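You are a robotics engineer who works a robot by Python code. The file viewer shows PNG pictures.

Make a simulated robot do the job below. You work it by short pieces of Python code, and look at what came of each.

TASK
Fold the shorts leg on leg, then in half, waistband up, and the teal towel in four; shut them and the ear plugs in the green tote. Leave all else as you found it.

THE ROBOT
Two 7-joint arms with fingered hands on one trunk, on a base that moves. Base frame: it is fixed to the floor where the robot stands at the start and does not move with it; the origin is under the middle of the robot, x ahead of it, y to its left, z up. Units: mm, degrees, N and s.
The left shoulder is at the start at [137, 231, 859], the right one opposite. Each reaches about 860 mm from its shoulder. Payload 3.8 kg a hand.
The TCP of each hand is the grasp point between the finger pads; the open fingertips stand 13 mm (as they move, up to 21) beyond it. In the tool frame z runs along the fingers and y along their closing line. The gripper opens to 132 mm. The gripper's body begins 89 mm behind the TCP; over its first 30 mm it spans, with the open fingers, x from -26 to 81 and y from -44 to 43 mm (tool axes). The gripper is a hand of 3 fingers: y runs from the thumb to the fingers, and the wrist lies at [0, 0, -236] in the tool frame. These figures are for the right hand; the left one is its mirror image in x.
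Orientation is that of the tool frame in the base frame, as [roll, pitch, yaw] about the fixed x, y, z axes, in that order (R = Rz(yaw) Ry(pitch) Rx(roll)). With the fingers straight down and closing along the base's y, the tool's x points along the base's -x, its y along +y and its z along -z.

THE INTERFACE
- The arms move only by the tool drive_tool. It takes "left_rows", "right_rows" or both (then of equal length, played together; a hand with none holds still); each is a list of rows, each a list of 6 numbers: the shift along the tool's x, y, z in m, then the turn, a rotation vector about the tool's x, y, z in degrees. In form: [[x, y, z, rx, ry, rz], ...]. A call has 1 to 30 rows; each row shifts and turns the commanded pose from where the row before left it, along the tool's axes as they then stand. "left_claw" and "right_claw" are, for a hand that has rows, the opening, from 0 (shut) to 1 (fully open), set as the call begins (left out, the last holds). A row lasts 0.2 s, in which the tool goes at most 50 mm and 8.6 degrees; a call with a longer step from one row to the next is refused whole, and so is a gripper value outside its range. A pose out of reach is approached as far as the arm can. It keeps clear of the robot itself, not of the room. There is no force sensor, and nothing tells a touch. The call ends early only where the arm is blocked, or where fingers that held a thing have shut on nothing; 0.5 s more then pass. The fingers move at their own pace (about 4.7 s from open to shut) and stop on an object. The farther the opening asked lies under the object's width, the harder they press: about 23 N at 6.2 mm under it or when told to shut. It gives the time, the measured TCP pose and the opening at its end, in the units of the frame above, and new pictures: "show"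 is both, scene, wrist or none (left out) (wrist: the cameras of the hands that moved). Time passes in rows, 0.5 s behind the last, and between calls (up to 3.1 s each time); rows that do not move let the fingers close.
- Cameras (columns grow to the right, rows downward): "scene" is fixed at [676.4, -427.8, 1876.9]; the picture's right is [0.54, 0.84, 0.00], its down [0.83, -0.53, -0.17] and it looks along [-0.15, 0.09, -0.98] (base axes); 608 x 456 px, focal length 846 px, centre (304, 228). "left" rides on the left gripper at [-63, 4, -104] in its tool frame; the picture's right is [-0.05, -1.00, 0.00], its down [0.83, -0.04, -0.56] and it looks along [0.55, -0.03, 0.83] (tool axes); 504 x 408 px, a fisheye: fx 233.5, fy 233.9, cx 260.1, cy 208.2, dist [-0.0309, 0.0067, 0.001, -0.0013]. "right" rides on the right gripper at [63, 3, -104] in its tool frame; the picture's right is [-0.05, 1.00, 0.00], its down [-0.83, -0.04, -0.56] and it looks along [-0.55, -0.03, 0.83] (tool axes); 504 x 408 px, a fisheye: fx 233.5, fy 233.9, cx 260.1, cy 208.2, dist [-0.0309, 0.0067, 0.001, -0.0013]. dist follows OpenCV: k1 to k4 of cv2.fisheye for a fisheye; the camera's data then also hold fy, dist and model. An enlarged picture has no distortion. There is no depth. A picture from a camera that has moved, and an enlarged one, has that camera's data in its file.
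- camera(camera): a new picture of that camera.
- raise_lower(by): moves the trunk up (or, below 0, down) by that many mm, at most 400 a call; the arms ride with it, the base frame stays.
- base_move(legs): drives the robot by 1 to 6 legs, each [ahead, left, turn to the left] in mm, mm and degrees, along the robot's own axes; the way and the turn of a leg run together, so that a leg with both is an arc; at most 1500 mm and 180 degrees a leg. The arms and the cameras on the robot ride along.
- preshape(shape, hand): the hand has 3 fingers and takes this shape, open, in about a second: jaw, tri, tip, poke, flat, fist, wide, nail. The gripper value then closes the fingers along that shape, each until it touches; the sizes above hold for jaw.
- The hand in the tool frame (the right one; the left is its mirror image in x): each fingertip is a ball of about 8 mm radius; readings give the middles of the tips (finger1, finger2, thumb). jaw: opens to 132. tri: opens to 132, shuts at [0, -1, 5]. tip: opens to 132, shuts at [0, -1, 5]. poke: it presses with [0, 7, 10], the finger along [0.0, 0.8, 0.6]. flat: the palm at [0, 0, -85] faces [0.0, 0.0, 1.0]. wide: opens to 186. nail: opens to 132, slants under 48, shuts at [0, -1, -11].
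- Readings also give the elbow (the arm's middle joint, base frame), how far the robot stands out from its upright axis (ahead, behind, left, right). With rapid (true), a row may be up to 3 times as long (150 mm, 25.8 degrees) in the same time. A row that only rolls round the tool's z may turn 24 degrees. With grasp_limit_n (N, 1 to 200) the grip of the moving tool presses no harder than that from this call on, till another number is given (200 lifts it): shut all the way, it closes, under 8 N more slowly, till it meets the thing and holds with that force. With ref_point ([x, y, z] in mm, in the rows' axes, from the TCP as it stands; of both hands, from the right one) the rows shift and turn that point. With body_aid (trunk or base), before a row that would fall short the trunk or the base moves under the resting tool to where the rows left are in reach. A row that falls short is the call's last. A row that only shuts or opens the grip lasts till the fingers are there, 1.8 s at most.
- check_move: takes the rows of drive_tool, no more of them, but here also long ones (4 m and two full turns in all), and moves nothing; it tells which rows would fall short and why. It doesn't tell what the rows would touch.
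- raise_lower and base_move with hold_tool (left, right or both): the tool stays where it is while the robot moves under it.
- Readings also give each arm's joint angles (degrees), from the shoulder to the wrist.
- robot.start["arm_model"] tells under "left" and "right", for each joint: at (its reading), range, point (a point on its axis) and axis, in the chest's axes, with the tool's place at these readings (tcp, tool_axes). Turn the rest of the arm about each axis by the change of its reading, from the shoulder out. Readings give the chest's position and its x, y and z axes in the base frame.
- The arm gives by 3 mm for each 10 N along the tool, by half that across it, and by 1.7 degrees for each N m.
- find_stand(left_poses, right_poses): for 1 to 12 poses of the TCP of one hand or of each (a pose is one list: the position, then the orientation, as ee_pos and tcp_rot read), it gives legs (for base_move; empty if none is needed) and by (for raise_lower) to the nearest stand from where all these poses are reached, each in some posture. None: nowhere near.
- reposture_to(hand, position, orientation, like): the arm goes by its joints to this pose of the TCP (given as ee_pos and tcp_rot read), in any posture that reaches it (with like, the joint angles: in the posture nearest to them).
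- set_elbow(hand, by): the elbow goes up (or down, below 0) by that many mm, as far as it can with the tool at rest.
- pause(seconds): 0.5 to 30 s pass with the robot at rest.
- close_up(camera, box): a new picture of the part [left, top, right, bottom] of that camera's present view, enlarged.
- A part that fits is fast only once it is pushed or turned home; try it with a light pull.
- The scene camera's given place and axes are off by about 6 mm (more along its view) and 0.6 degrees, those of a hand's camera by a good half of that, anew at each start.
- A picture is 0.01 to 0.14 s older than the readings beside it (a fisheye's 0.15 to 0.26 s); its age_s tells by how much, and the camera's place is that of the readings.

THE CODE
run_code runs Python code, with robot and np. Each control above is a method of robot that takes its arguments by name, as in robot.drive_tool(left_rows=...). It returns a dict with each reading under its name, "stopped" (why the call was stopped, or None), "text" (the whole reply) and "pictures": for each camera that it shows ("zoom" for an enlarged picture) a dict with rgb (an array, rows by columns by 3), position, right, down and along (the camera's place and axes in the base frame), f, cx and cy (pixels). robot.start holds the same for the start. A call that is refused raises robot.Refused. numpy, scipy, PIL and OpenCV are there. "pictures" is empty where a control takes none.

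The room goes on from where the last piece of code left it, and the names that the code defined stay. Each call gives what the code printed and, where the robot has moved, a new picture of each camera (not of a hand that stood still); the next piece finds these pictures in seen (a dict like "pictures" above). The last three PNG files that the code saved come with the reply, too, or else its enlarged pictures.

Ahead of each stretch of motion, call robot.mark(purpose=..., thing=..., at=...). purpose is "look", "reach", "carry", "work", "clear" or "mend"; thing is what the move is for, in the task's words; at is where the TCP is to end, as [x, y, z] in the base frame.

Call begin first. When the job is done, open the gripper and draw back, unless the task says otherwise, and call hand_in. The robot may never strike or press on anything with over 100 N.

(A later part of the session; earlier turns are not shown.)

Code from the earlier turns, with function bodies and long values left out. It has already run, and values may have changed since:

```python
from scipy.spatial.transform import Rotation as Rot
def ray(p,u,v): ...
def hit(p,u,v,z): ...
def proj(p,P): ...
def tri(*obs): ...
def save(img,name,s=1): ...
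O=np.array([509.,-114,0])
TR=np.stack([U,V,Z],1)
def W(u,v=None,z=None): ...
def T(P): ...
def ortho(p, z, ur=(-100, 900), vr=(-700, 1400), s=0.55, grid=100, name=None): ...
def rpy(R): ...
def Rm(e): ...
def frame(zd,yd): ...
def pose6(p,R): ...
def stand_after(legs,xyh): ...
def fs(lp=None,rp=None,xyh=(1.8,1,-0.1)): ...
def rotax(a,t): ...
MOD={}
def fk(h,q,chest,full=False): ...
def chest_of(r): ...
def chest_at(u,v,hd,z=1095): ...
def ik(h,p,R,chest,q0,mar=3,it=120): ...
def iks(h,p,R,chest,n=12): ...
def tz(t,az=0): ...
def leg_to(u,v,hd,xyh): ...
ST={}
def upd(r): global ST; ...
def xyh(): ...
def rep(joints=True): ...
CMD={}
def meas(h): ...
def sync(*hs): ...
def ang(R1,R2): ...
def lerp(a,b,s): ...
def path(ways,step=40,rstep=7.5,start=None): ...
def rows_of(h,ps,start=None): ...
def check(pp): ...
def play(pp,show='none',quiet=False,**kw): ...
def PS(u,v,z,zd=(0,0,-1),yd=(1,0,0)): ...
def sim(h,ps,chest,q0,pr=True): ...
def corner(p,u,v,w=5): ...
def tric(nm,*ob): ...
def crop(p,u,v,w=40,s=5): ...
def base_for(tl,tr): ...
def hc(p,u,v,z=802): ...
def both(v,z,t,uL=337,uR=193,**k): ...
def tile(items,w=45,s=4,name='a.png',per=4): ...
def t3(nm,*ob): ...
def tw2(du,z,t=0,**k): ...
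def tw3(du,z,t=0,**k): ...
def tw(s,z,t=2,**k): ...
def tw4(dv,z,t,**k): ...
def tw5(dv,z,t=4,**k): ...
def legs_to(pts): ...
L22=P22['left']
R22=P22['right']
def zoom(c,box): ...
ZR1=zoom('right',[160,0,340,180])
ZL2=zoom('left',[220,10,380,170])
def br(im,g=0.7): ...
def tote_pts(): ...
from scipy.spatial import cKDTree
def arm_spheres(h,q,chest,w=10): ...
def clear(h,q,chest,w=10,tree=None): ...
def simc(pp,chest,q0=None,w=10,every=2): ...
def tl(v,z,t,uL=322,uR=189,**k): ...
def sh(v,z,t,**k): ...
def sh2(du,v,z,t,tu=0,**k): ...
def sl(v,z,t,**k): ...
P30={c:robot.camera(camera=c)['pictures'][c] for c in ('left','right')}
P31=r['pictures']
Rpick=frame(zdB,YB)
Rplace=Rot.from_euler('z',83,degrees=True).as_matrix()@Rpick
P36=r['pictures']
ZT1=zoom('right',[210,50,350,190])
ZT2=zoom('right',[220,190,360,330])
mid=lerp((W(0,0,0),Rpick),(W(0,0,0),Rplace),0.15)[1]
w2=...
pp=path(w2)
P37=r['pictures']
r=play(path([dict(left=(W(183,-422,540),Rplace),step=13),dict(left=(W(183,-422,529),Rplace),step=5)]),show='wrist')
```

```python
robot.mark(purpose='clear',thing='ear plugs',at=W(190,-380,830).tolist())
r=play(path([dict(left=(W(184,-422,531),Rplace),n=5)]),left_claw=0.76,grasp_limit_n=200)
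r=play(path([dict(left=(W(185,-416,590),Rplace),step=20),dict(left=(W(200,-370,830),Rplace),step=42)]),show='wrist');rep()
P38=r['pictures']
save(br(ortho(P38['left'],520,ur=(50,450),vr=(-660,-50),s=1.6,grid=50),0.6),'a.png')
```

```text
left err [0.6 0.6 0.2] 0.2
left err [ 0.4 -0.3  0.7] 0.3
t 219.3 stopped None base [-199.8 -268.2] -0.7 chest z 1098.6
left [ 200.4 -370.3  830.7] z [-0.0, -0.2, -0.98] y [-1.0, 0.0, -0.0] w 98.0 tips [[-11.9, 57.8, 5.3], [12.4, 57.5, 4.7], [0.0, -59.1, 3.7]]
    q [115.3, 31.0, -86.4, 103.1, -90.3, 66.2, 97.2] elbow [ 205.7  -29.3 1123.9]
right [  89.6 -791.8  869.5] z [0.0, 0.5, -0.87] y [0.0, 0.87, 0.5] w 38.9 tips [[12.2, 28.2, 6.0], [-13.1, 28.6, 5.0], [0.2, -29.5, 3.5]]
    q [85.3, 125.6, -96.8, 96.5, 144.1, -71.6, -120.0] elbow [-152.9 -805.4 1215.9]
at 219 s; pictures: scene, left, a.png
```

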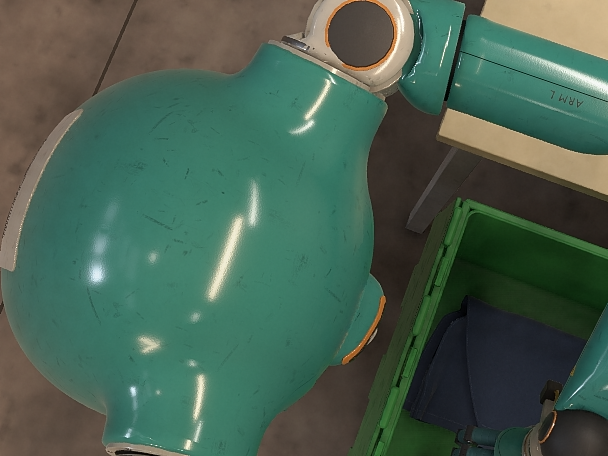

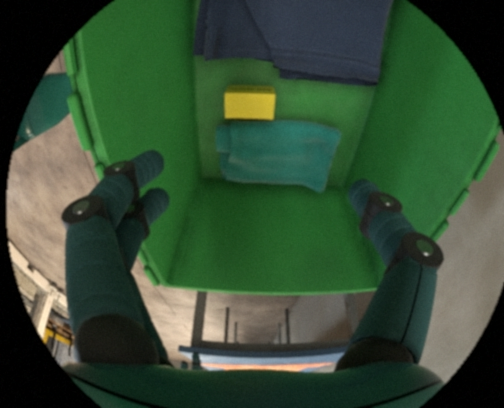

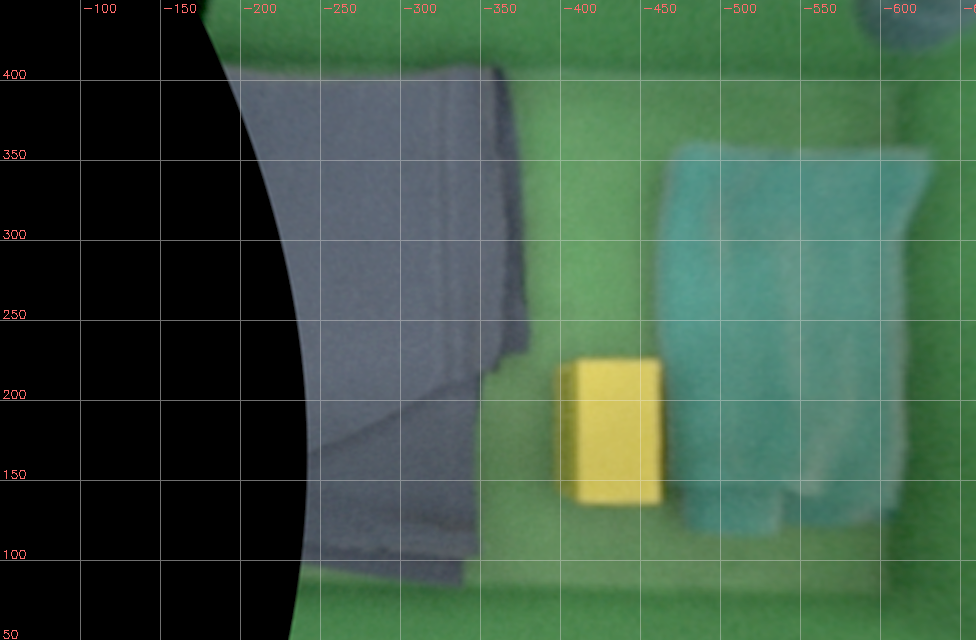

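```python
def hitv(p,x,y,v):
    o,d=ray(p,x,y);o=T(o);d=d@TR;return o+d*(v-o[1])/d[1]
k=1/1.4
t3('flap top corner',(ZT1,496*k,198*k),(ZR1,80,126))
t3('knuckle end',(ZT1,560*k,208*k),(ZR1,100,128))
t3('rim outer corner',(ZT1,512*k,258*k),(ZR1,85,155))
for v in (-648,-654): print(v,'tooth',hitv(ZT1,161*k,190*k,v),'plate end',hitv(ZT1,207*k,213*k,v),'top',hitv(ZT1,496*k,198*k,v),hitv(ZT1,496*k,232*k,v),'rim low',hitv(ZT1,425*k,258*k,v),'| back bottom',hitv(ZT2,(905-706)*k,295*k,v),'step',hitv(ZT2,(947-706)*k,350*k,v),'back top',hitv(ZT2,(1088-706)*k,508*k,v),'rim',hitv(ZT2,(1105-706)*k,490*k,v))
for z in (495,500): print('stand corner',T(hit(ZT1,98*k,272*k,z)),T(hit(ZT2,(822-706)*k,188*k,z)),'tote foot',T(hit(ZT1,173*k,325*k,z)))
t3('back knuckle end',(ZT2,(1130-706)*k,497*k),(ZL2,316,199))
t3('back flap top',(ZT2,(1088-706)*k,506*k),(ZL2,336,195))
R30b=robot.camera(camera='left')['pictures']['left']
Rn=P31['right']
t3('blue far-left',(R22,85,293),(Rn,64,305),(P30['right'],39,272))
t3('blue near-left',(L22,448,270),(P38['left'],179,349))
print('leg',T(hit(L22,371,160,0)),T(hit(R22,131,68,0)),T(hit(R22,148,178,0)))
print('stand legs',T(hit(P36['right'],184,98,0)),T(hit(P36['right'],198,162,0)))
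```

```text
flap top corner [  35.8 -653.8  758.4] [3.4 3.4]
knuckle end [  39.1 -637.9  765.3] [3.6 3.6]
rim outer corner [  49.8 -652.1  764.2] [4.2 4.2]
-648 tooth [  26.5 -648.   548.5] plate end [  35.1 -648.   589.6] top [  32.6 -648.   753.5] [  40.3 -648.   754.6] rim low [  47.  -648.   725.9] | back bottom [ 464.8 -648.   583.4] step [ 467.9 -648.   630.6] back top [ 456.5 -648.   755.3] rim [ 429.8 -648.   765.1]
-654 tooth [  26.5 -654.   561.3] plate end [  34.8 -654.   601. ] top [  32.4 -654.   759.9] [  39.8 -654.   761. ] rim low [  46.4 -654.   733.1] | back bottom [ 451.2 -654.   595.1] step [ 454.2 -654.   640.8] back top [ 443.2 -654.   761.6] rim [ 417.4 -654.   771.1]
stand corner [  58.1 -660.7  495. ] [ 438.5 -657.3  495. ] tote foot [  85.5 -623.   495. ]
stand corner [  57.8 -662.7  500. ] [ 434.1 -659.3  500. ] tote foot [  84.9 -625.4  500. ]
back knuckle end [ 452.3 -632.6  765.1] [2.8 2.8]
back flap top [ 457.3 -649.4  755.8] [2.4 2.4]
blue far-left [  737.5 -1215.5   803.4] [4.  4.9 8.5]
blue near-left [  -66.2 -1201.4   789.3] [7.1 7.1]
leg [    6.  -1237.1     0. ] [   14.3 -1250.3     0. ] [  676.5 -1279.7     0. ]
stand legs [ 101.8 -646.     0. ] [ 395.2 -629.5    0. ]
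at 219 s; pictures: none, as the robot has not moved
```

```python
HF=np.array([42.,760.]);HB=np.array([452.,760.])
def lidpose(which,th,r=138,v=-634,beta=25,sgn=1,lag=0,off=6,H=None):
    "pose astride the flap's right end; th=0 hanging, 270 shut; off: plate's middle ahead of the hinge line"
    s=-1 if which=='F' else 1;H=(HF if which=='F' else HB) if H is None else H
    def e(t):
        t=np.radians(t);return np.array([s*np.sin(t),0,-np.cos(t)]),np.array([s*np.cos(t),0,np.sin(t)])
    er,et=e(th);p=np.array([H[0],v,H[1]])+r*er+off*et
    er2,et2=e(th+lag);b=np.radians(beta)
    return W(p),frame(np.cos(b)*np.array([0,1,0])+np.sin(b)*er2,sgn*et2)
def track(ps,ch,q0):
    q=np.array(q0,float);Q=[];E=[]
    for p,R in ps:
        q,e=ik('right',p,R,ch,q,mar=4,it=25);Q.append(q);E.append(e)
        if e>3: break
    return np.array(Q),max(E)
rgR=MOD['right']['rg']
def margin(Q): return np.minimum(Q-rgR[:,0],rgR[:,1]-Q).min(0)
import time,itertools
t0=time.time();res=[]
for (bu,bv,hd,zc) in [(-260,-900,35,1000),(-200,-880,30,1100),(-330,-760,10,1100),(-150,-860,30,1100)]:
    ch=chest_at(bu,bv,hd,zc)
    for wh in 'FB':
        for beta in (10,30):
            for sgn in (1,-1):
                ps=[lidpose(wh,t,beta=beta,sgn=sgn) for t in np.arange(0,256,15)]
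                best=None
                for q7 in (-160,-100,100,160):
                  for q5,q6 in ((80,-60),(-80,60),(0,-60),(0,60)):
                    q,e=ik('right',*ps[0],ch,[50,45,-20,80,q5,q6,q7],mar=4,it=50)
                    if e>1: continue
                    Q,e=track(ps,ch,q)
                    if e<1:
                        m=margin(Q).min();j=np.abs(np.diff(Q,axis=0)).max()
                        if j<40 and (best is None or m>best[0]): best=(m,Q[0].round(),Q[-1].round(),round(j))
                print((bu,bv,hd,zc),wh,beta,sgn,best and (round(best[0]),best[1].astype(int).tolist(),best[2].astype(int).tolist(),best[3]))
print(time.time()-t0)
```

```text
(-260, -900, 35, 1000) F 10 1 None
(-260, -900, 35, 1000) F 10 -1 None
(-260, -900, 35, 1000) F 30 1 (13, [33, 31, -43, 126, 13, -45, -81], [27, 21, -29, 126, 141, 23, 36], 11)
(-260, -900, 35, 1000) F 30 -1 (6, [97, 45, -115, 126, -27, -56, -166], [18, -1, -15, 126, 23, -18, -41], 11)
(-260, -900, 35, 1000) B 10 1 None
(-260, -900, 35, 1000) B 10 -1 None
(-260, -900, 35, 1000) B 30 1 (22, [101, 50, -118, 45, 37, 40, 150], [71, 50, -40, 60, -16, 68, -92], 21)
(-260, -900, 35, 1000) B 30 -1 (4, [99, 51, -111, 45, -151, -38, 153], [87, 58, -80, 61, -160, -69, -111], 20)
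(-200, -880, 30, 1100) F 10 1 (13, [21, 23, -54, 92, 7, 8, -87], [10, -9, -5, 110, 77, -46, 81], 14)
(-200, -880, 30, 1100) F 10 -1 (12, [30, 29, -67, 92, -116, -15, -135], [25, 31, -39, 111, 18, 1, -11], 12)
(-200, -880, 30, 1100) F 30 1 (16, [12, 12, -39, 106, 27, -33, -121], [7, 0, -25, 108, 129, -7, 31], 12)
(-200, -880, 30, 1100) F 30 -1 (9, [13, 13, -40, 106, -155, 32, -118], [8, 2, -26, 108, -41, 6, 22], 10)
(-200, -880, 30, 1100) B 10 1 None
(-200, -880, 30, 1100) B 10 -1 None
(-200, -880, 30, 1100) B 30 1 None
(-200, -880, 30, 1100) B 30 -1 None
(-330, -760, 10, 1100) F 10 1 (11, [68, 37, -104, 80, 55, 37, -94], [95, 43, -120, 87, 83, 56, 161], 19)
(-330, -760, 10, 1100) F 10 -1 (5, [55, 38, -82, 80, -159, -28, -72], [90, 46, -112, 88, -104, -50, 163], 18)
(-330, -760, 10, 1100) F 30 1 (25, [65, 43, -88, 96, 15, -2, -58], [87, 41, -114, 95, 105, 65, 135], 13)
(-330, -760, 10, 1100) F 30 -1 (33, [44, 36, -58, 96, -103, 24, -139], [38, 30, -43, 95, 28, 13, -11], 9)
(-330, -760, 10, 1100) B 10 1 None
(-330, -760, 10, 1100) B 10 -1 None
(-330, -760, 10, 1100) B 30 1 None
(-330, -760, 10, 1100) B 30 -1 None
(-150, -860, 30, 1100) F 10 1 (10, [14, 22, -55, 95, 9, 8, -96], [0, -12, -9, 116, 77, -47, 77], 15)
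(-150, -860, 30, 1100) F 10 -1 (9, [22, 27, -65, 95, -119, -14, -140], [17, 29, -40, 117, 15, 0, -15], 12)
(-150, -860, 30, 1100) F 30 1 (18, [4, 11, -42, 109, 21, -31, -121], [-2, -1, -29, 112, 137, -9, 17], 10)
(-150, -860, 30, 1100) F 30 -1 (6, [75, 25, -119, 110, -37, -60, -166], [1, 5, -34, 113, 11, 7, -33], 19)
(-150, -860, 30, 1100) B 10 1 None
(-150, -860, 30, 1100) B 10 -1 None
(-150, -860, 30, 1100) B 30 1 (30, [77, 42, -95, 50, 20, 29, 142], [47, 24, -13, 64, -54, 77, -87], 18)
(-150, -860, 30, 1100) B 30 -1 (4, [65, -4, 62, 50, 27, -77, 168], [53, -3, 37, 64, 78, -106, -80], 17)
7.023287296295166
at 219 s; pictures: none, as the robot has not moved
```

```python
Rpark=frame((0.1,-0.25,-0.96),(-1,0,0))
pp=path([dict(left=(W(205,-260,980),Rplace),step=48),dict(left=(W(205,-75,1100),Rpark),step=48)]);check(pp)
robot.mark(purpose='clear',thing='green tote',at=pp['left'][-1][0].tolist())
r=play(pp,left_claw=0.76)
lg=leg_to(-330,-760,10,xyh());print(lg)
robot.mark(purpose='reach',thing='green tote lid',at=W(90,-792,870).tolist())
r=upd(robot.base_move(legs=[lg],hold_tool='right'));rep();sync()
```

```text
every row is in reach
left fingertips at the last pose, as now bent (base frame): [[668.0, -77.0, 1087.0], [682.0, -96.0, 1093.0], [765.0, -13.0, 1103.0]]
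left err [ 0.  -0.8  0.8] 0.2
[-169.85020426755025, -480.368496162132, 10.699999999999989]
t 232.2 stopped None base [-327.8 -768.3] 9.8 chest z 1098.6
left [  36.7 -503.8 1100.4] z [0.14, -0.23, -0.96] y [-0.97, -0.2, -0.1] w 98.0 tips [[-11.9, 57.8, 5.3], [12.4, 57.5, 4.7], [0.0, -59.1, 3.7]]
    q [125.8, 89.1, -63.9, 118.2, -57.1, 91.1, 65.5] elbow [-181.5 -236.4 1227. ]
right [  87.5 -799.7  869.7] z [0.01, 0.5, -0.87] y [0.01, 0.87, 0.5] w 38.9 tips [[12.2, 28.2, 6.0], [-13.1, 28.6, 5.0], [0.2, -29.5, 3.5]]
    q [95.1, 81.3, -74.3, 132.5, 91.9, -49.9, -7.6] elbow [   22.5 -1204.4  1128.9]
at 232 s; pictures: scene, right, left
```

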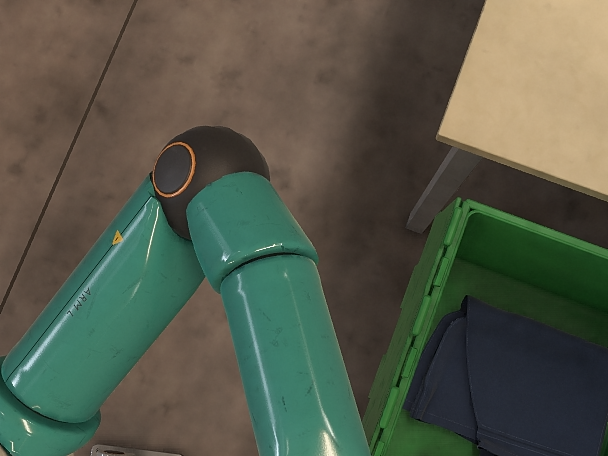

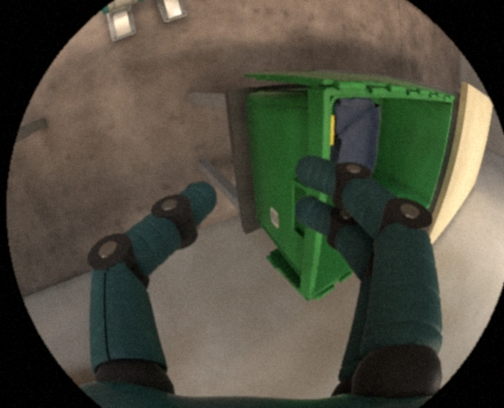

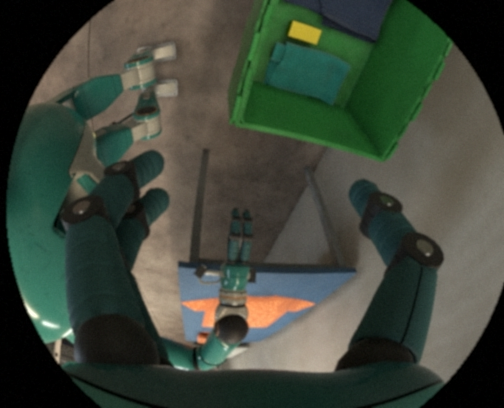

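```python
def back(P,d): return (P[0]-P[1][:,2]*d,P[1])
F0=lidpose('F',0,beta=30)
print(T(F0[0]),T(back(F0,75)[0]))
chk={'right':[back(F0,75),F0]+[lidpose('F',t,beta=30) for t in np.arange(10,261,10)]}
check(chk)
pp=path([dict(right=back(F0,75))],step=40)
q=simc(pp,chest_of(ST),w=22,every=4)
simc({'right':chk['right']},chest_of(ST),q0=q,w=22,every=3);
```

```text
[  36. -634.  622.] [  36.  -699.   659.5]
every row is in reach
right fingertips at the last pose, as now bent (base frame): [[1053.0, -498.0, 753.0], [1029.0, -502.0, 750.0], [1033.0, -508.0, 807.0]]
r 0 [  83.5 -791.9  853.5] [ 93  80 -76 134  84 -46 -10] 0 elb [   24. -1204.  1119.] (146, 'tip')
r 4 [  67.7 -760.9  788.9] [ 80  74 -80 135  53 -33 -20] 0 elb [   26. -1199.  1061.] (88, 'tip')
r 8 [  51.8 -729.9  724.2] [ 70  66 -84 125  28 -19 -37] 0 elb [   20. -1185.   997.] (59, 'tip')
r 12 [  36.  -699.   659.5] [ 65  56 -88 108  11  -1 -53] 0 elb [   16. -1153.   942.] (55, 'tip')
r 0 [  36.  -699.   659.5] [ 65  56 -88 108  11  -1 -53] 0 elb [   16. -1153.   942.] (55, 'tip')
r 3 [ -10.8 -634.   632.4] [ 72  42 -98  98  22   5 -42] 0 elb [   43. -1078.   922.] (36, 'thumb')
r 6 [ -67.6 -634.   675.9] [  81   41 -110  100   34   21  -23] 0 elb [   69. -1054.   954.] (75, 'body')
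r 9 [ -94.9 -634.   741.9] [  87   40 -117  103   41   38   -1] 0 elb [   83. -1038.   977.] (74, 'body')
r 12 [ -85.6 -634.   812.8] [  90   40 -119  104   47   53   21] 0 elb [   89. -1034.   990.] (71, 'body')
r 15 [ -42.1 -634.   869.6] [  91   41 -118  104   56   66   44] 0 elb [   90. -1037.   995.] (68, 'body')
r 18 [  23.9 -634.   896.9] [  90   42 -116  103   67   73   68] 0 elb [   89. -1043.   995.] (66, 'body')
r 21 [  94.8 -634.   887.6] [  88   42 -114  100   81   75   93] 0 elb [   86. -1047.   989.] (62, 'body')
r 24 [ 151.6 -634.   844.1] [  87   42 -112   98   94   70  116] 0 elb [   82. -1048.   980.] (17, 'fing')
r 27 [ 178.9 -634.   778.1] [  85   41 -111   95  106   60  138] 0 elb [   78. -1048.   971.] (-2, 'tip')
at 232 s; pictures: scene
```

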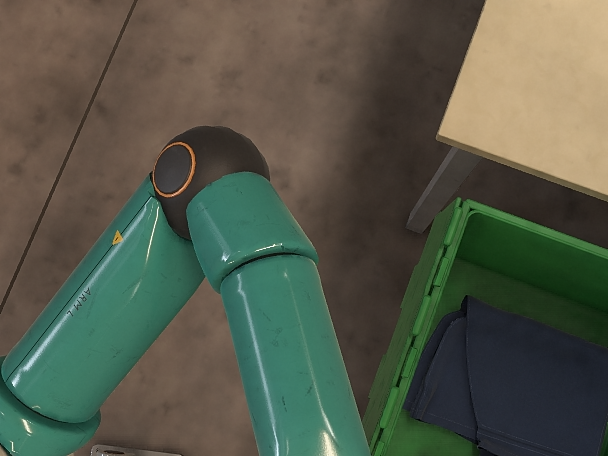

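```python
robot.mark(purpose='reach',thing='green tote lid',at=F0[0].tolist())
pp=path([dict(right=back(F0,65))],step=35)
r=play(pp,show='wrist',right_claw=0.17);rep()
P39=r['pictures'];R39=P39['right']
Z39=zoom('right',[170,60,350,240]);Z39b=zoom('right',[170,220,350,400]);save(br(np.hstack([Z39['rgb'],Z39b['rgb']])),'b.png',1.4)
```

```text
right err [-1.1 -0.1  0. ] 0.2
t 235.3 stopped None base [-327.8 -768.3] 9.8 chest z 1098.6
left [  36.5 -504.2 1100.6] z [0.14, -0.23, -0.96] y [-0.97, -0.2, -0.1] w 98.0 tips [[-11.9, 57.8, 5.3], [12.4, 57.5, 4.7], [0.0, -59.1, 3.7]]
    q [125.8, 89.1, -63.9, 118.2, -57.1, 91.1, 65.5] elbow [-181.5 -236.4 1227. ]
right [  34.9 -690.4  654.5] z [0.0, 0.87, -0.5] y [-1.0, -0.0, 0.0] w 22.1 tips [[12.1, 18.7, 4.5], [-12.1, 19.8, 5.4], [0.4, -20.4, 4.3]]
    q [64.5, 53.9, -87.8, 106.7, 11.3, -0.9, -54.3] elbow [   15.3 -1146.3   933.9]
at 235 s; pictures: scene, right, b.png
```

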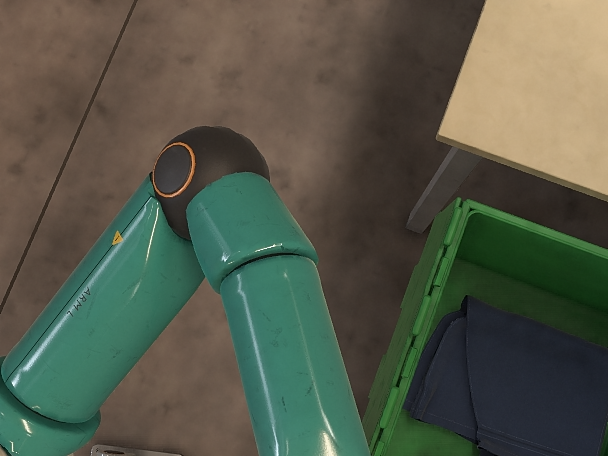

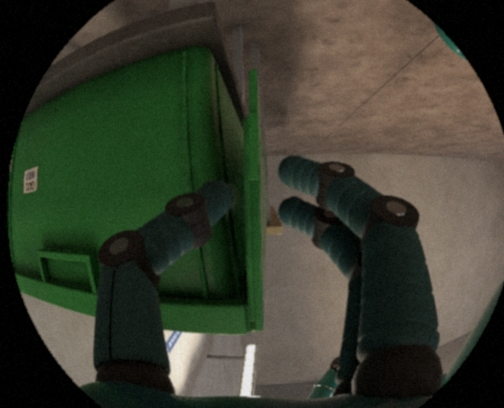

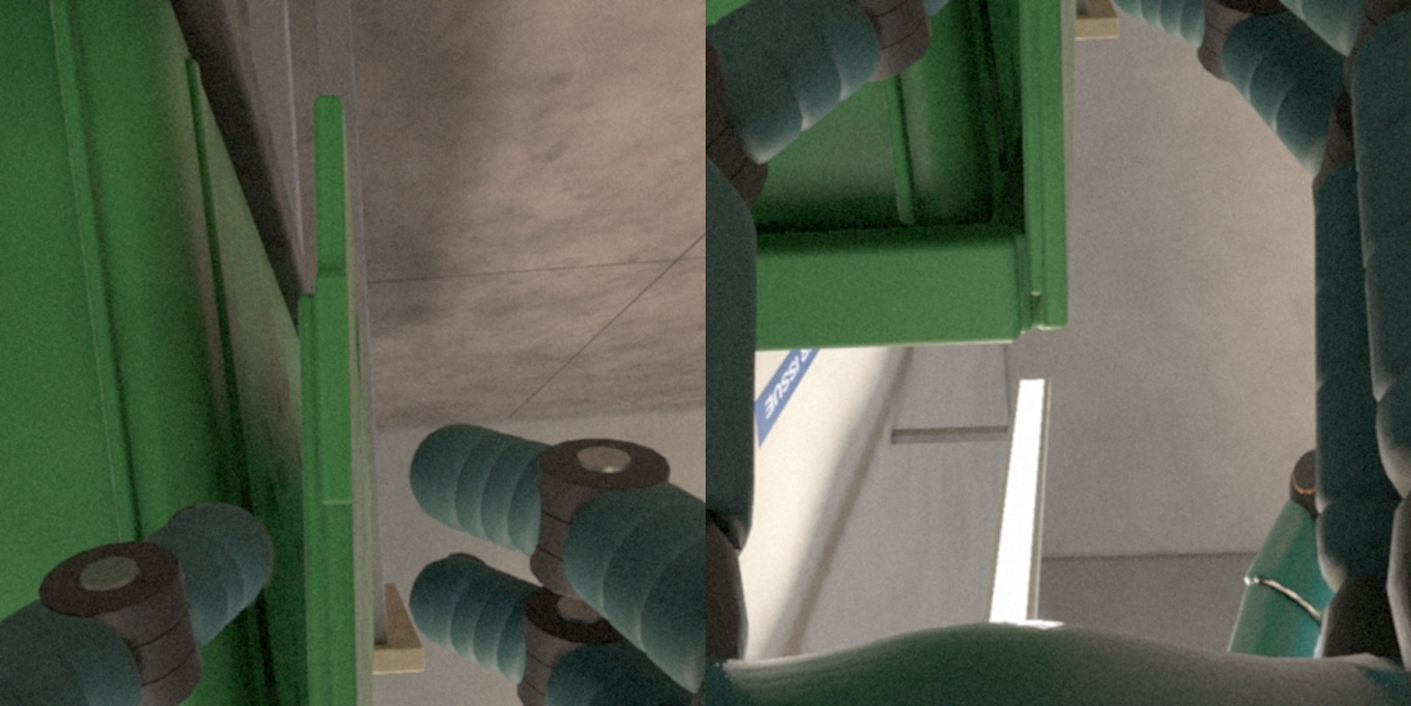

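```python
t3('tooth',(Z39,328*k,97*k),(ZT1,162*k,191*k))
t3('top outer',(Z39b,(1066-706)*k,325*k),(ZT1,496*k,199*k))
t3('rim low corner',(Z39b,(1015-706)*k,230*k),(ZT1,425*k,258*k))
t3('panel end',(Z39,303*k,295*k),(ZT1,207*k,215*k))
for v in (-650,):
    print([hitv(Z39,x*k,y*k,v) for x,y in [(316,100),(341,100),(318,270),(346,270),(321,503),(351,503),(325,700),(356,700)]])
    print([hitv(Z39b,(x-706)*k,y*k,v) for x,y in [(1040,325),(1066,325),(1018,340)]])
print('wall', [hitv(Z39,x*k,y*k,-615) for x,y in [(190,60),(235,440),(255,700)]],[hitv(Z39,x*k,y*k,-632) for x,y in [(80,200),(125,500)]])
```

```text
tooth [  31.6 -651.5  556.3] [4.8 4.8]
top outer [  35.5 -653.2  759. ] [2.9 2.9]
rim low corner [  48.7 -653.2  731.8] [2.3 2.3]
panel end [  39.6 -652.6  597.6] [4.1 4.1]
[array([  39.1, -650. ,  555.7]), array([  33.7, -650. ,  556. ]), array([  40.4, -650. ,  591.3]), array([  34.3, -650. ,  591.7]), array([  42.2, -650. ,  642.1]), array([  35.5, -650. ,  642.4]), array([  43.5, -650. ,  686.8]), array([  36.4, -650. ,  687. ])]
[array([  45.8, -650. ,  761. ]), array([  38.6, -650. ,  761.2]), array([  52.2, -650. ,  765.2])]
wall [array([  73.4, -615. ,  523.2]), array([  67.1, -615. ,  622.1]), array([  65.6, -615. ,  693.7])] [array([  98.7, -632. ,  565. ]), array([  92.5, -632. ,  638. ])]
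at 235 s; pictures: none, as the robot has not moved
```

```python
HF=np.array([44.,764.])
def LF(t,**k): return lidpose('F',t,**{**dict(r=140,v=-636,beta=30,off=5),**k})
pp=path([dict(right=back(LF(0),35),step=16),dict(right=LF(0),step=10)])
r=play(pp,show='wrist');rep(False);save(br(r['pictures']['right']['rgb']),'a.png',1.5)
m=meas('right');ok=np.linalg.norm(m[0]-CMD['right'][0])<2.5
if ok:
    robot.mark(purpose='work',thing='green tote lid',at=LF(245)[0].tolist())
    pp={'right':[LF(t) for t in [3,7,12,18,25,32.5,40,47.5,55,62.5,70,77,84,90]]}
    r=play(pp,show='wrist');rep()
    save(br(robot.camera(camera='left')['pictures']['left']['rgb']),'b.png',1.5)
```

```text
right err [0.1 0.1 0. ] 0.2
t 236.9 stopped None base [-327.8 -768.3] 9.8 chest z 1098.6
left [  36.5 -504.  1100.5] z [0.14, -0.23, -0.96] y [-0.97, -0.2, -0.1] w 98.0 tips [[-11.9, 57.8, 5.3], [12.4, 57.5, 4.7], [0.0, -59.1, 3.7]]
right [  39.1 -635.9  624. ] z [-0.0, 0.87, -0.5] y [-1.0, 0.0, 0.0] w 22.1 tips [[12.1, 18.7, 4.5], [-12.1, 19.8, 5.4], [0.4, -20.4, 4.3]]
right err [-0.3 -0.2  0.3] 0.3
t 240.1 stopped None base [-327.8 -768.3] 9.8 chest z 1098.3
left [  36.5 -504.1 1100.5] z [0.14, -0.23, -0.96] y [-0.97, -0.2, -0.1] w 98.0 tips [[-11.9, 57.8, 5.3], [12.4, 57.5, 4.7], [0.0, -59.1, 3.7]]
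    q [125.9, 89.1, -63.8, 118.2, -57.0, 91.2, 65.5] elbow [-181.5 -236.4 1227. ]
right [ -96.3 -636.2  769.3] z [-0.5, 0.87, 0.0] y [0.0, 0.0, 1.0] w 21.9 tips [[12.1, 18.7, 4.5], [-12.1, 19.8, 5.4], [0.4, -20.4, 4.3]]
    q [88.1, 40.8, -116.7, 104.0, 41.3, 42.4, 7.5] elbow [   84.5 -1041.7   981.9]
at 240 s; pictures: scene, right, a.png, b.png
```

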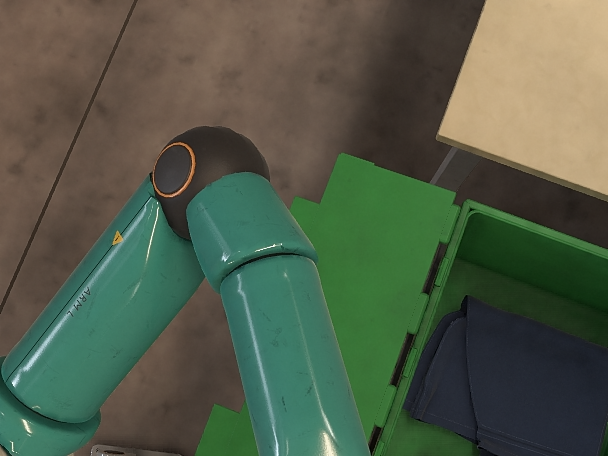

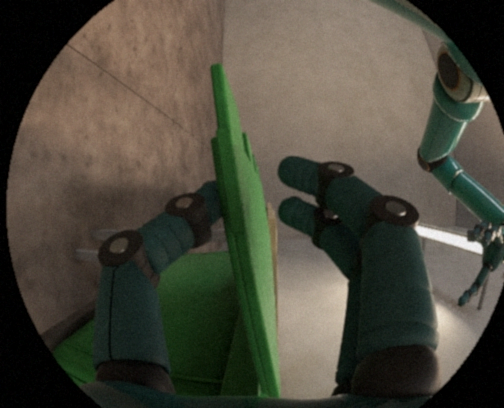

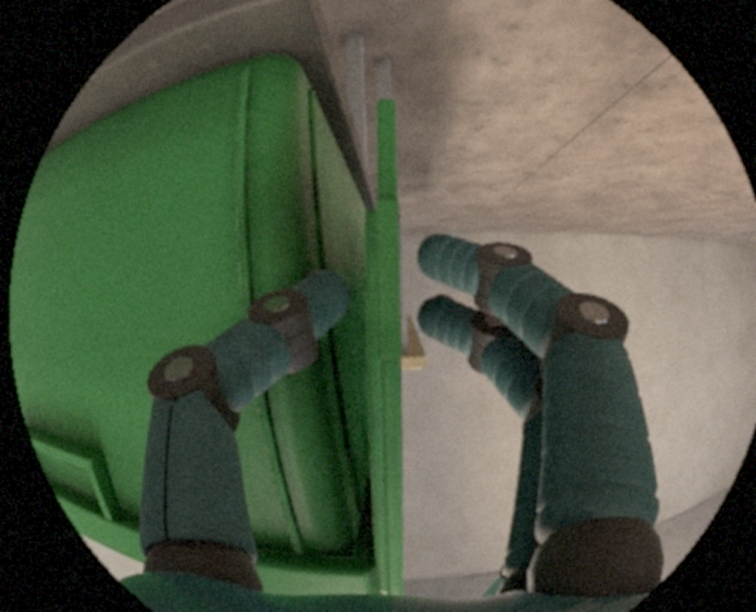

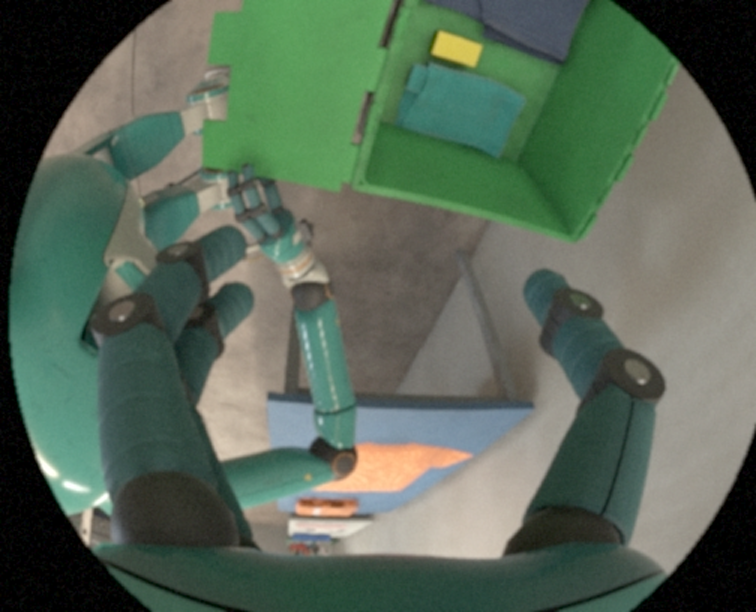

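```python
ZF=zoom('left',[120,60,250,190]);ZF2=zoom('right',[170,110,330,270]);save(br(np.hstack([ZF['rgb'],ZF2['rgb']])),'b.png',1.4)
p,R=meas('right')
for t in ST['right_fingertips']: print(T(p+R@t),proj(ZF,p+R@t)*1.4)
```

```text
[-109.  -638.3  788.1] [290.9 402.5]
[ -88.5 -625.5  789. ] [337.2 385.1]
[ -98.9 -632.8  748.9] [333.4 357.5]
at 240 s; pictures: b.png
```

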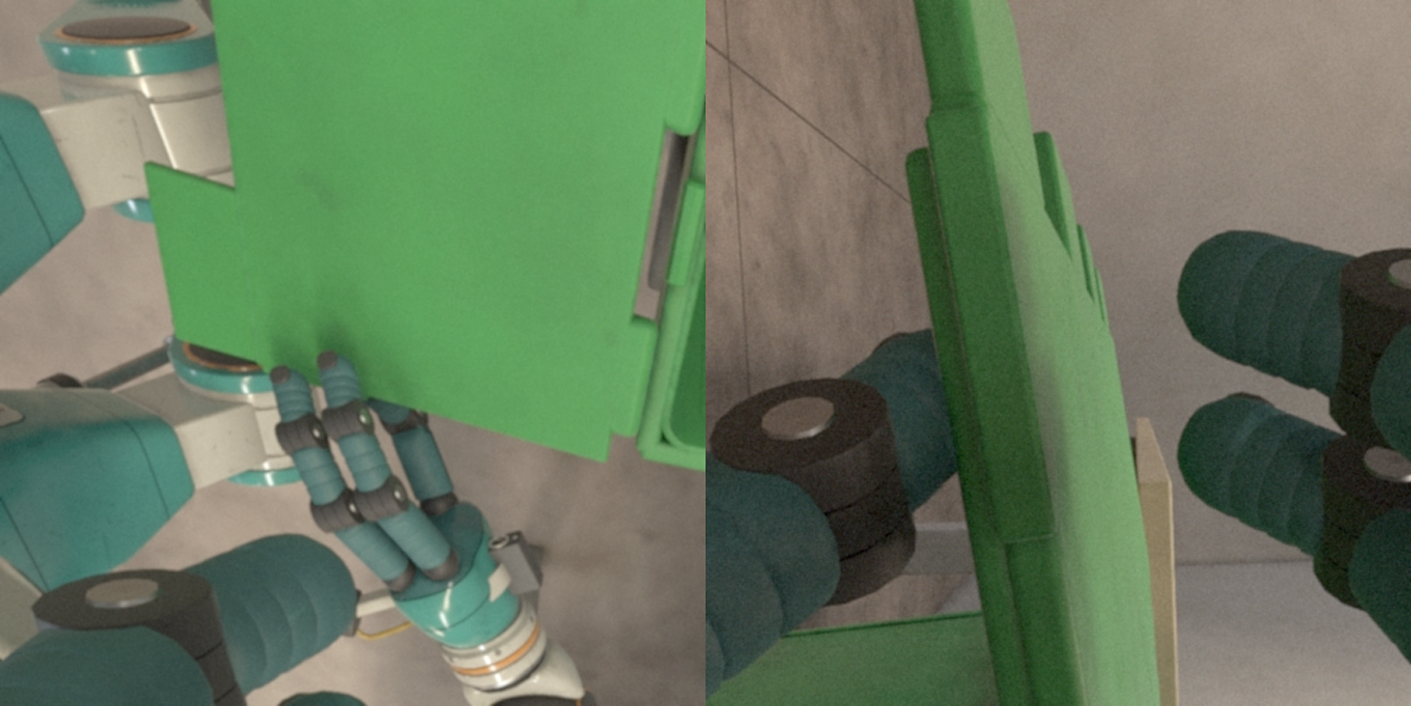

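```python
p,R=np.array(W(34.9,-690.4,654.5)),back(F0,65)[1]
def tool_hit(x,y,xx):
    o,d=ray(R39,x,y);o=R.T@(o-p);d=R.T@d;return o+d*(xx-o[0])/d[0]
K1=tool_hit(337,169,21);K2=tool_hit(399,207,23);print(K1,K2,tool_hit(184,202,10),tool_hit(119,245,12))
def finger_spheres(P):
    p,R=P;S=[]
    for x in (-12,12):
        ch=[np.array([x,19.2,5.]),np.array([x,K1[1],K1[2]]),np.array([x,K2[1],K2[2]]),np.array([x,K2[1]-8,-90])];rr=[8.3,10.5,13,14]
        for i in range(3):
            for s in np.linspace(0,1,6): S.append((T(p+R@(ch[i]+(ch[i+1]-ch[i])*s)),rr[i]+(rr[i+1]-rr[i])*s))
    return S
rim=cKDTree(np.array([(u,v,z) for u in np.arange(45,455,2) for v in np.arange(-655,-637,2) for z in (765,)]+[(u,-655,z) for u in np.arange(45,455,2) for z in np.arange(730,765,2)]))
def rimclear(P):
    S=finger_spheres(P);return round(float((rim.query(np.array([s[0] for s in S]))[0]-np.array([s[1] for s in S])).min()),1)
def pitched(P,which,th,g):
    s=-1 if which=='F' else 1;t=np.radians(th);er=TR@np.array([s*np.sin(t),0,-np.cos(t)])
    M=P[0]+P[1]@[0,19,5];best=None
    for sg in (1,-1):
        Q=Rot.from_rotvec(er*np.radians(g)*sg).as_matrix();c=(M+Q@(P[0]-M),Q@P[1])
        if best is None or c[1][2,2]<best[1][2,2]: best=c
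    return best
for th,g in [(240,0),(244,0),(244,15),(248,20),(250,30),(252,35),(254,40)]:
    P=pitched(LF(th),'F',th,g);print(th,g,rimclear(P),T(P[0]+P[1]@[0,19,5]),T(P[0]+P[1]@[0,-20,4]))
```

```text
[ 21.   36.6 -10.5] [ 23.   49.9 -45.7] [ 10.  -34.9 -15.3] [ 12.  -54.3 -47.7]
240 0 -0.2 [ 179.4 -631.7  814.5] [ 159.5 -632.5  848. ]
244 0 -6.9 [ 182.6 -631.7  804.9] [ 165.1 -632.5  839.7]
244 15 1.8 [ 182.6 -631.7  804.9] [ 165.5 -622.4  838.7]
248 20 -3.9 [ 185.1 -631.7  795.1] [ 170.8 -619.1  829.2]
250 30 -3.3 [ 186.1 -631.7  790.2] [ 173.9 -612.9  822.2]
252 35 -5.8 [ 186.9 -631.7  785.2] [ 176.4 -610.   815.9]
254 40 -8.6 [ 187.6 -631.7  780.2] [ 178.7 -607.3  809.3]
at 240 s; pictures: none, as the robot has not moved
```

```python
def swing(which,H,ths,v=-636):
    out=[]
    for t in ths:
        b=np.interp(t,[185,243],[30,0]);g=np.interp(t,[205,245],[0,25])
        out.append(pitched(lidpose(which,t,r=140,v=v,beta=b,off=5,H=H),which,t,g))
    return out
def exit_path(P):
    return [(P[0]+W(0,dv,dz)-O,P[1]) for dv,dz in [(-5,-4),(-10,-9),(-15,-14),(-20,-19),(-25,-22),(-30,-24),(-36,-26),(-44,-26),(-60,-20)]]
ths=[96,103,110.5,118,125.5,133,140.5,148,155.5,163,170,176,181,186,191,196,202,208,214,220,226,232,237,242,246]
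sw=swing('F',HF,ths);ex=exit_path(sw[-1])
print([rimclear(P) for P in sw[-5:]],[rimclear(P) for P in ex]);print([T(P[0]+P[1]@[0,19,5]) for P in [sw[-1]]+ex])
pp=path([dict(right=P) for P in sw],rstep=8.5);print(len(pp['right']))
check({'right':sw+ex[1::2]})
simc({'right':sw+ex},chest_of(ST),w=22,every=6);
```

```text
[45.2, 36.1, 27.6, 18.4, 10.1] [6.3, 3.3, 1.0, -1.1, -1.2, -0.4, 4.1, 12.0, 28.9]
[array([ 181.7, -631. ,  799. ]), array([ 181.7, -636. ,  795. ]), array([ 181.7, -641. ,  790. ]), array([ 181.7, -646. ,  785. ]), array([ 181.7, -651. ,  780. ]), array([ 181.7, -656. ,  777. ]), array([ 181.7, -661. ,  775. ]), array([ 181.7, -667. ,  773. ]), array([ 181.7, -675. ,  773. ]), array([ 181.7, -691. ,  779. ])]
25
every row is in reach
right fingertips at the last pose, as now bent (base frame): [[1072.0, -532.0, 778.0], [1055.0, -546.0, 768.0], [1043.0, -535.0, 806.0]]
r 0 [ -94.7 -636.   783.6] [  89   41 -117  104   43   45   12] 0 elb [   86. -1041.   985.] (74, 'body')
r 6 [ -41.2 -636.   875.2] [  90   42 -116  105   55   65   45] 0 elb [   89. -1044.   996.] (72, 'body')
r 12 [  51.4 -636.   903.9] [  89   43 -114  103   72   73   78] 0 elb [   87. -1051.   995.] (71, 'body')
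r 18 [ 126.1 -634.1  877.5] [  97   51 -115  110   93   56  101] 0 elb [   95. -1074.  1048.] (64, 'fing')
r 24 [ 173.8 -627.5  816.7] [ 108   52 -115  106  110   20  130] 0 elb [  103. -1064.  1106.] (26, 'tip')
r 30 [ 173.8 -657.5  792.7] [ 104   55 -115  106   99   21  136] 0 elb [   95. -1086.  1089.] (4, 'tip')
r 33 [ 173.8 -687.5  796.7] [ 104   60 -116  108   91   21  142] 0 elb [   87. -1110.  1098.] (33, 'tip')
at 240 s; pictures: scene
```

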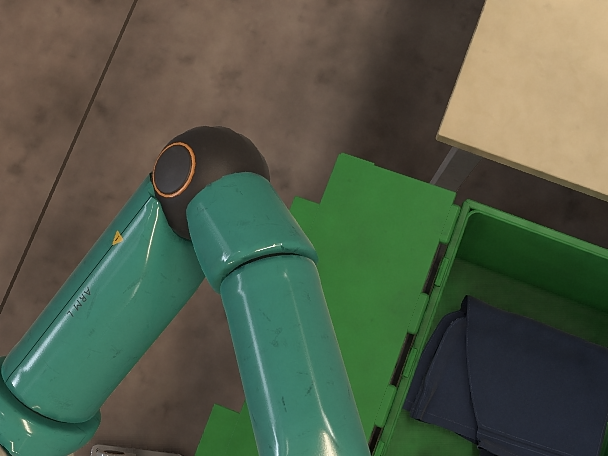

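```python
robot.mark(purpose='work',thing='green tote lid',at=sw[-1][0].tolist())
r=play(pp,show='wrist');rep()
ZF=zoom('right',[120,60,400,340]);save(br(np.hstack([ZF['rgb'][:408],robot.camera(camera='left')['pictures']['left']['rgb']])),'b.png',1.4)
```

```text
right err [-0.3  0.5 -0.9] 0.3
t 245.7 stopped None base [-327.8 -768.3] 9.8 chest z 1098.8
left [  36.6 -504.2 1100.4] z [0.14, -0.23, -0.96] y [-0.97, -0.2, -0.1] w 98.0 tips [[-11.9, 57.8, 5.3], [12.4, 57.5, 4.7], [0.0, -59.1, 3.7]]
    q [125.7, 89.1, -63.9, 118.3, -57.1, 91.1, 65.4] elbow [-181.4 -236.4 1228.1]
right [ 173.5 -627.   815.8] z [0.17, 0.91, -0.38] y [0.37, -0.42, -0.83] w 21.9 tips [[12.0, 20.0, 5.9], [-12.1, 19.8, 5.4], [0.4, -20.4, 4.3]]
    q [107.8, 52.3, -114.6, 105.9, 108.4, 20.0, 131.1] elbow [  102.8 -1063.3  1105.1]
at 246 s; pictures: scene, right, b.png
```

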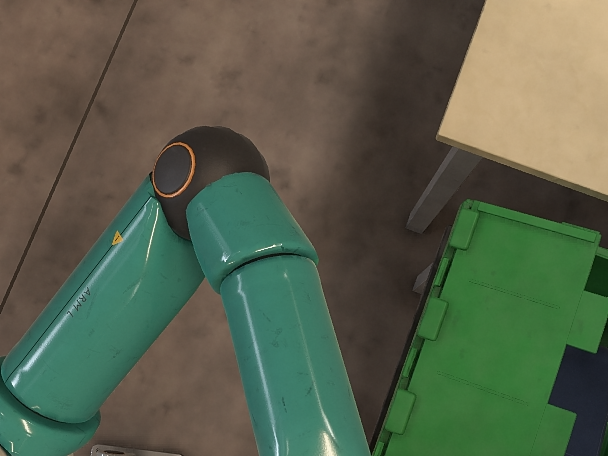

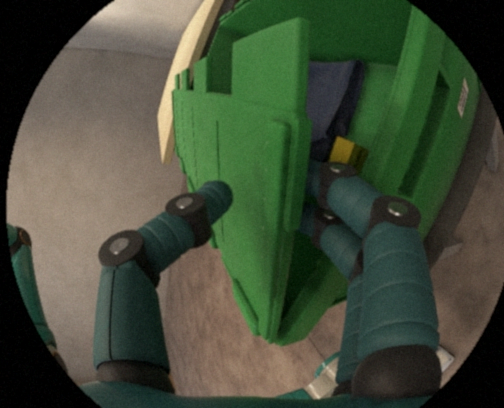

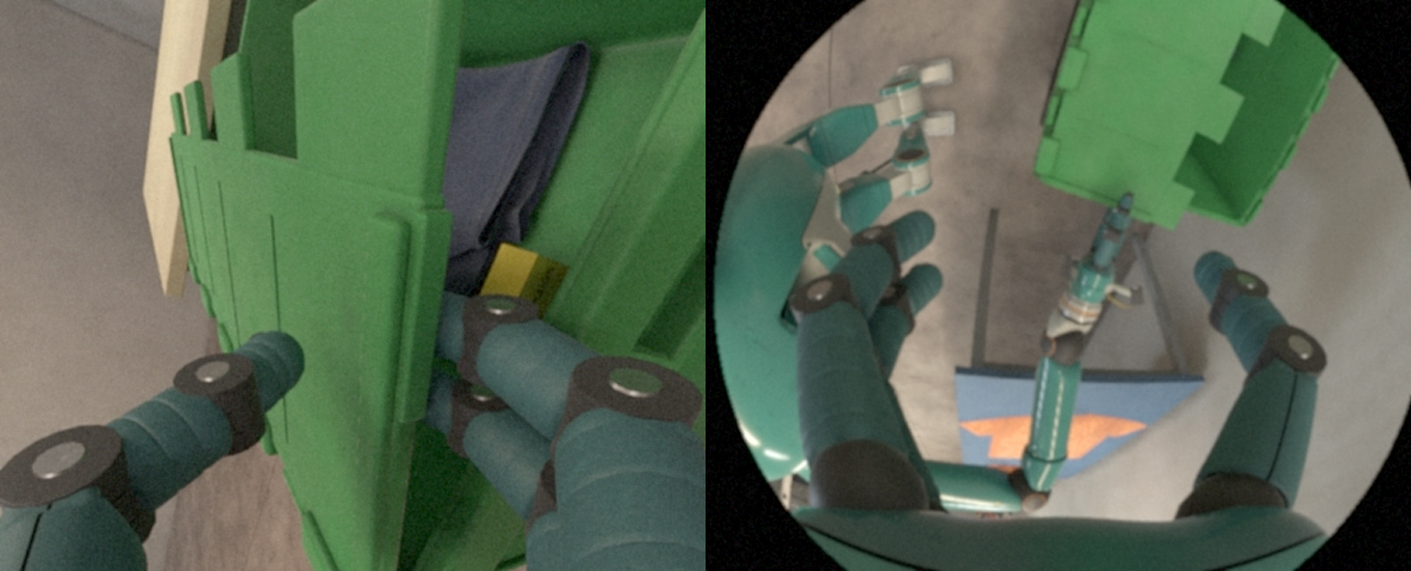

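```python
def exit_path(P):
    return [(P[0]+W(0,dv,dz)-O,P[1]) for dv,dz in [(-5,-4),(-10,-8),(-15,-12),(-20,-16),(-25,-19),(-29,-21),(-33,-23),(-38,-24),(-46,-23),(-62,-15),(-85,0)]]
ex=exit_path(sw[-1]);print([rimclear(P) for P in ex])
robot.mark(purpose='clear',thing='green tote lid',at=ex[-1][0].tolist())
r=play({'right':ex},show='wrist');rep()
ZF=zoom('right',[120,20,400,380]);save(br(np.hstack([ZF['rgb'],zoom('left',[220,0,460,200])['rgb']])),'b.png',1.4)
```

```text
[6.3, 4.1, 2.9, 1.5, 1.1, 1.2, 2.6, 6.6, 14.6, 32.3, 59.3]
right err [-0.2  0.7 -0.1] 0.3
t 248.5 stopped None base [-327.8 -768.3] 9.8 chest z 1099.3
left [  36.7 -503.8 1100.2] z [0.14, -0.23, -0.96] y [-0.97, -0.2, -0.1] w 98.0 tips [[-11.9, 57.8, 5.3], [12.4, 57.5, 4.7], [0.0, -59.1, 3.7]]
    q [125.7, 89.1, -63.9, 118.3, -57.1, 91.0, 65.4] elbow [-181.4 -236.4 1228.1]
right [ 173.6 -711.8  816.6] z [0.17, 0.91, -0.38] y [0.37, -0.42, -0.83] w 22.1 tips [[12.1, 18.3, 5.2], [-12.1, 19.8, 5.4], [0.4, -20.4, 4.3]]
    q [105.9, 65.2, -117.5, 110.9, 84.3, 21.1, 148.4] elbow [   75.8 -1131.9  1116.9]
at 249 s; pictures: scene, right, b.png
```

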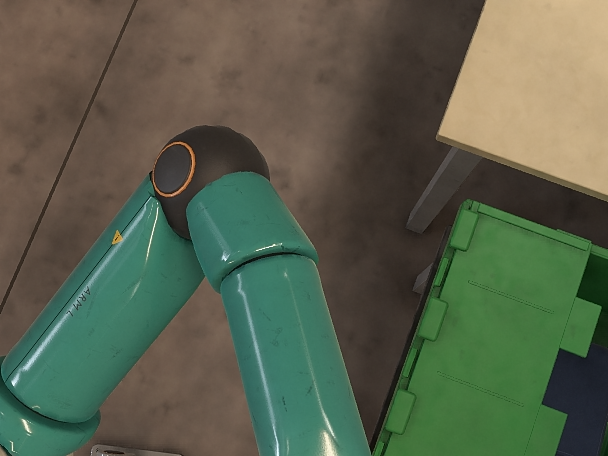

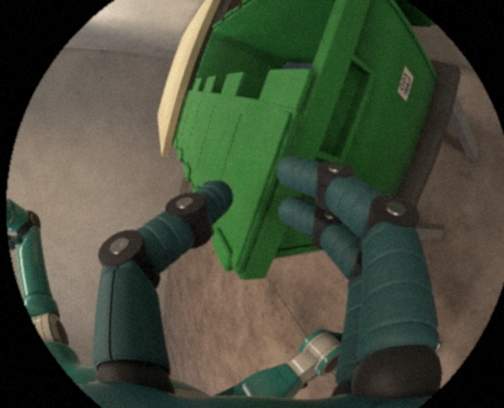

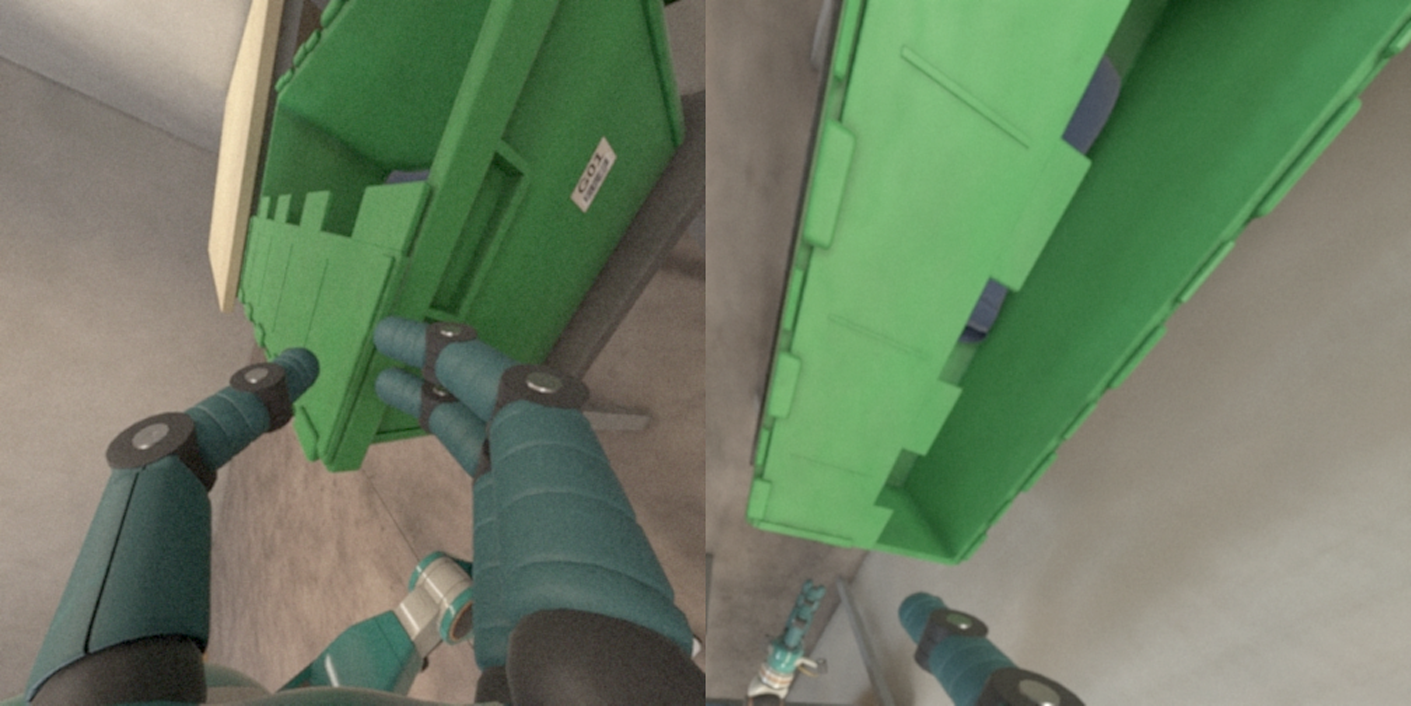

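```python
HB=np.array([453.,764.])
def LB(t,**k): return lidpose('B',t,**{**dict(r=140,v=-634,beta=30,off=5),**k})
thsB=[3,7,12,18,25,32.5,40,47.5,55,62.5,70,77.5,85,92.5,100,107.5,115,122.5,130,137.5,145,152.5,160,167,173,179,184,189,195,201,207,213,219,225,231,237,242,246]
def moved(P,c0,c1): 
    Q=c1[1]@c0[1].T;return (c1[0]+Q@(P[0]-c0[0]),Q@P[1])
c0=chest_at(-327.8,-768.3,9.8,1099)
for bu,bv,hd in [(-150,-890,27),(-125,-900,28),(-120,-900,33)]:
    c1=chest_at(bu,bv,hd,1099);Pm=moved(CMD['right'],c0,c1)
    print((bu,bv,hd),T(Pm[0]),[int(T(moved(CMD['right'],c0,chest_at(-327.8+(bu+327.8)*s,-768.3+(bv+768.3)*s,9.8+(hd-9.8)*s,1099))[0])[1]) for s in (.25,.5,.75)])
    ap=path([dict(right=back(LB(0),75)),dict(right=LB(0))],start={'right':Pm})['right']
    swB=swing('B',HB,thsB,-634)
    Q,e=track(ap+swB+exit_path(swB[-1]),c1,ST['right_joint angles'])
    print(len(Q),len(ap+swB)+11,round(e,1),margin(Q).round(),Q[len(ap)].round() if len(Q)>len(ap) else None,Q[-1].round())
    el=np.array([T(fk('right',q,c1,True)[2][3]) for q in Q]);print('elbow min v',el[el[:,1].argmin()],'min z',el[el[:,2].argmin()])
```

```text
(-150, -890, 27) [ 312.7 -688.4  816.7] [-705, -698, -693]
60 60 0.1 [65. 51. 21. 33. 83. 52. 26.] [  89.   28. -125.   38.   55.   37.  132.] [ 84.  71. -88. 108.  10.  13. -95.]
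elbow min v [  326.5 -1180.5  1058.2] min z [  300.4 -1046.5   927.4]
(-125, -900, 28) [ 334.1 -690.3  816.7] [-705, -699, -694]
60 60 0.2 [65. 55. 25. 31. 82. 58. 27.] [  90.   32. -121.   49.   60.   31.  121.] [ 80.  71. -84. 113.   3.   7. -90.]
elbow min v [  351.9 -1189.6  1046.1] min z [  317.5 -1071.6   909.2]
(-120, -900, 33) [ 319.1 -651.1  816.7] [-695, -678, -663]
59 59 0.2 [65. 64. 27. 26. 78. 54. 28.] [  88.   41. -117.   59.   67.   28.  111.] [  73.   77.  -80.  118.   25.    5. -112.]
elbow min v [  366.8 -1187.   1051.5] min z [  349.9 -1059.3   928.7]
at 249 s; pictures: none, as the robot has not moved
```

```python
lg=leg_to(-138,-900,26.5,xyh());print(lg)
robot.mark(purpose='reach',thing='green tote lid',at=W(322,-700,817).tolist())
r=upd(robot.base_move(legs=[lg]));rep();sync()
swB=swing('B',HB,thsB,-634)
check({'right':[back(LB(0),65),LB(0)]+swB[2::2]+exit_path(swB[-1])[2::4]})
```

```text
[139.80938600026894, -184.87530408440358, 16.69999999999999]
t 251.1 stopped None base [-142.9 -899.5] 26.6 chest z 1099.3
left [ 131.9 -543.1 1100.5] z [0.2, -0.18, -0.96] y [-0.88, -0.47, -0.1] w 98.0 tips [[-11.9, 57.8, 5.3], [12.4, 57.5, 4.7], [0.0, -59.1, 3.7]]
    q [125.7, 89.1, -63.9, 118.3, -57.1, 91.0, 65.4] elbow [-154.2 -350.4 1227.9]
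right [ 323.  -702.5  816.5] z [-0.1, 0.92, -0.38] y [0.48, -0.29, -0.83] w 22.1 tips [[12.1, 18.3, 5.2], [-12.1, 19.8, 5.4], [0.4, -20.4, 4.3]]
    q [105.9, 65.1, -117.5, 110.9, 84.3, 21.1, 148.4] elbow [  350.2 -1132.   1116.9]
every row is in reach
right fingertips at the last pose, as now bent (base frame): [[1202.0, -482.0, 795.0], [1185.0, -495.0, 804.0], [1196.0, -467.0, 832.0]]
at 251 s; pictures: scene, right, left
```

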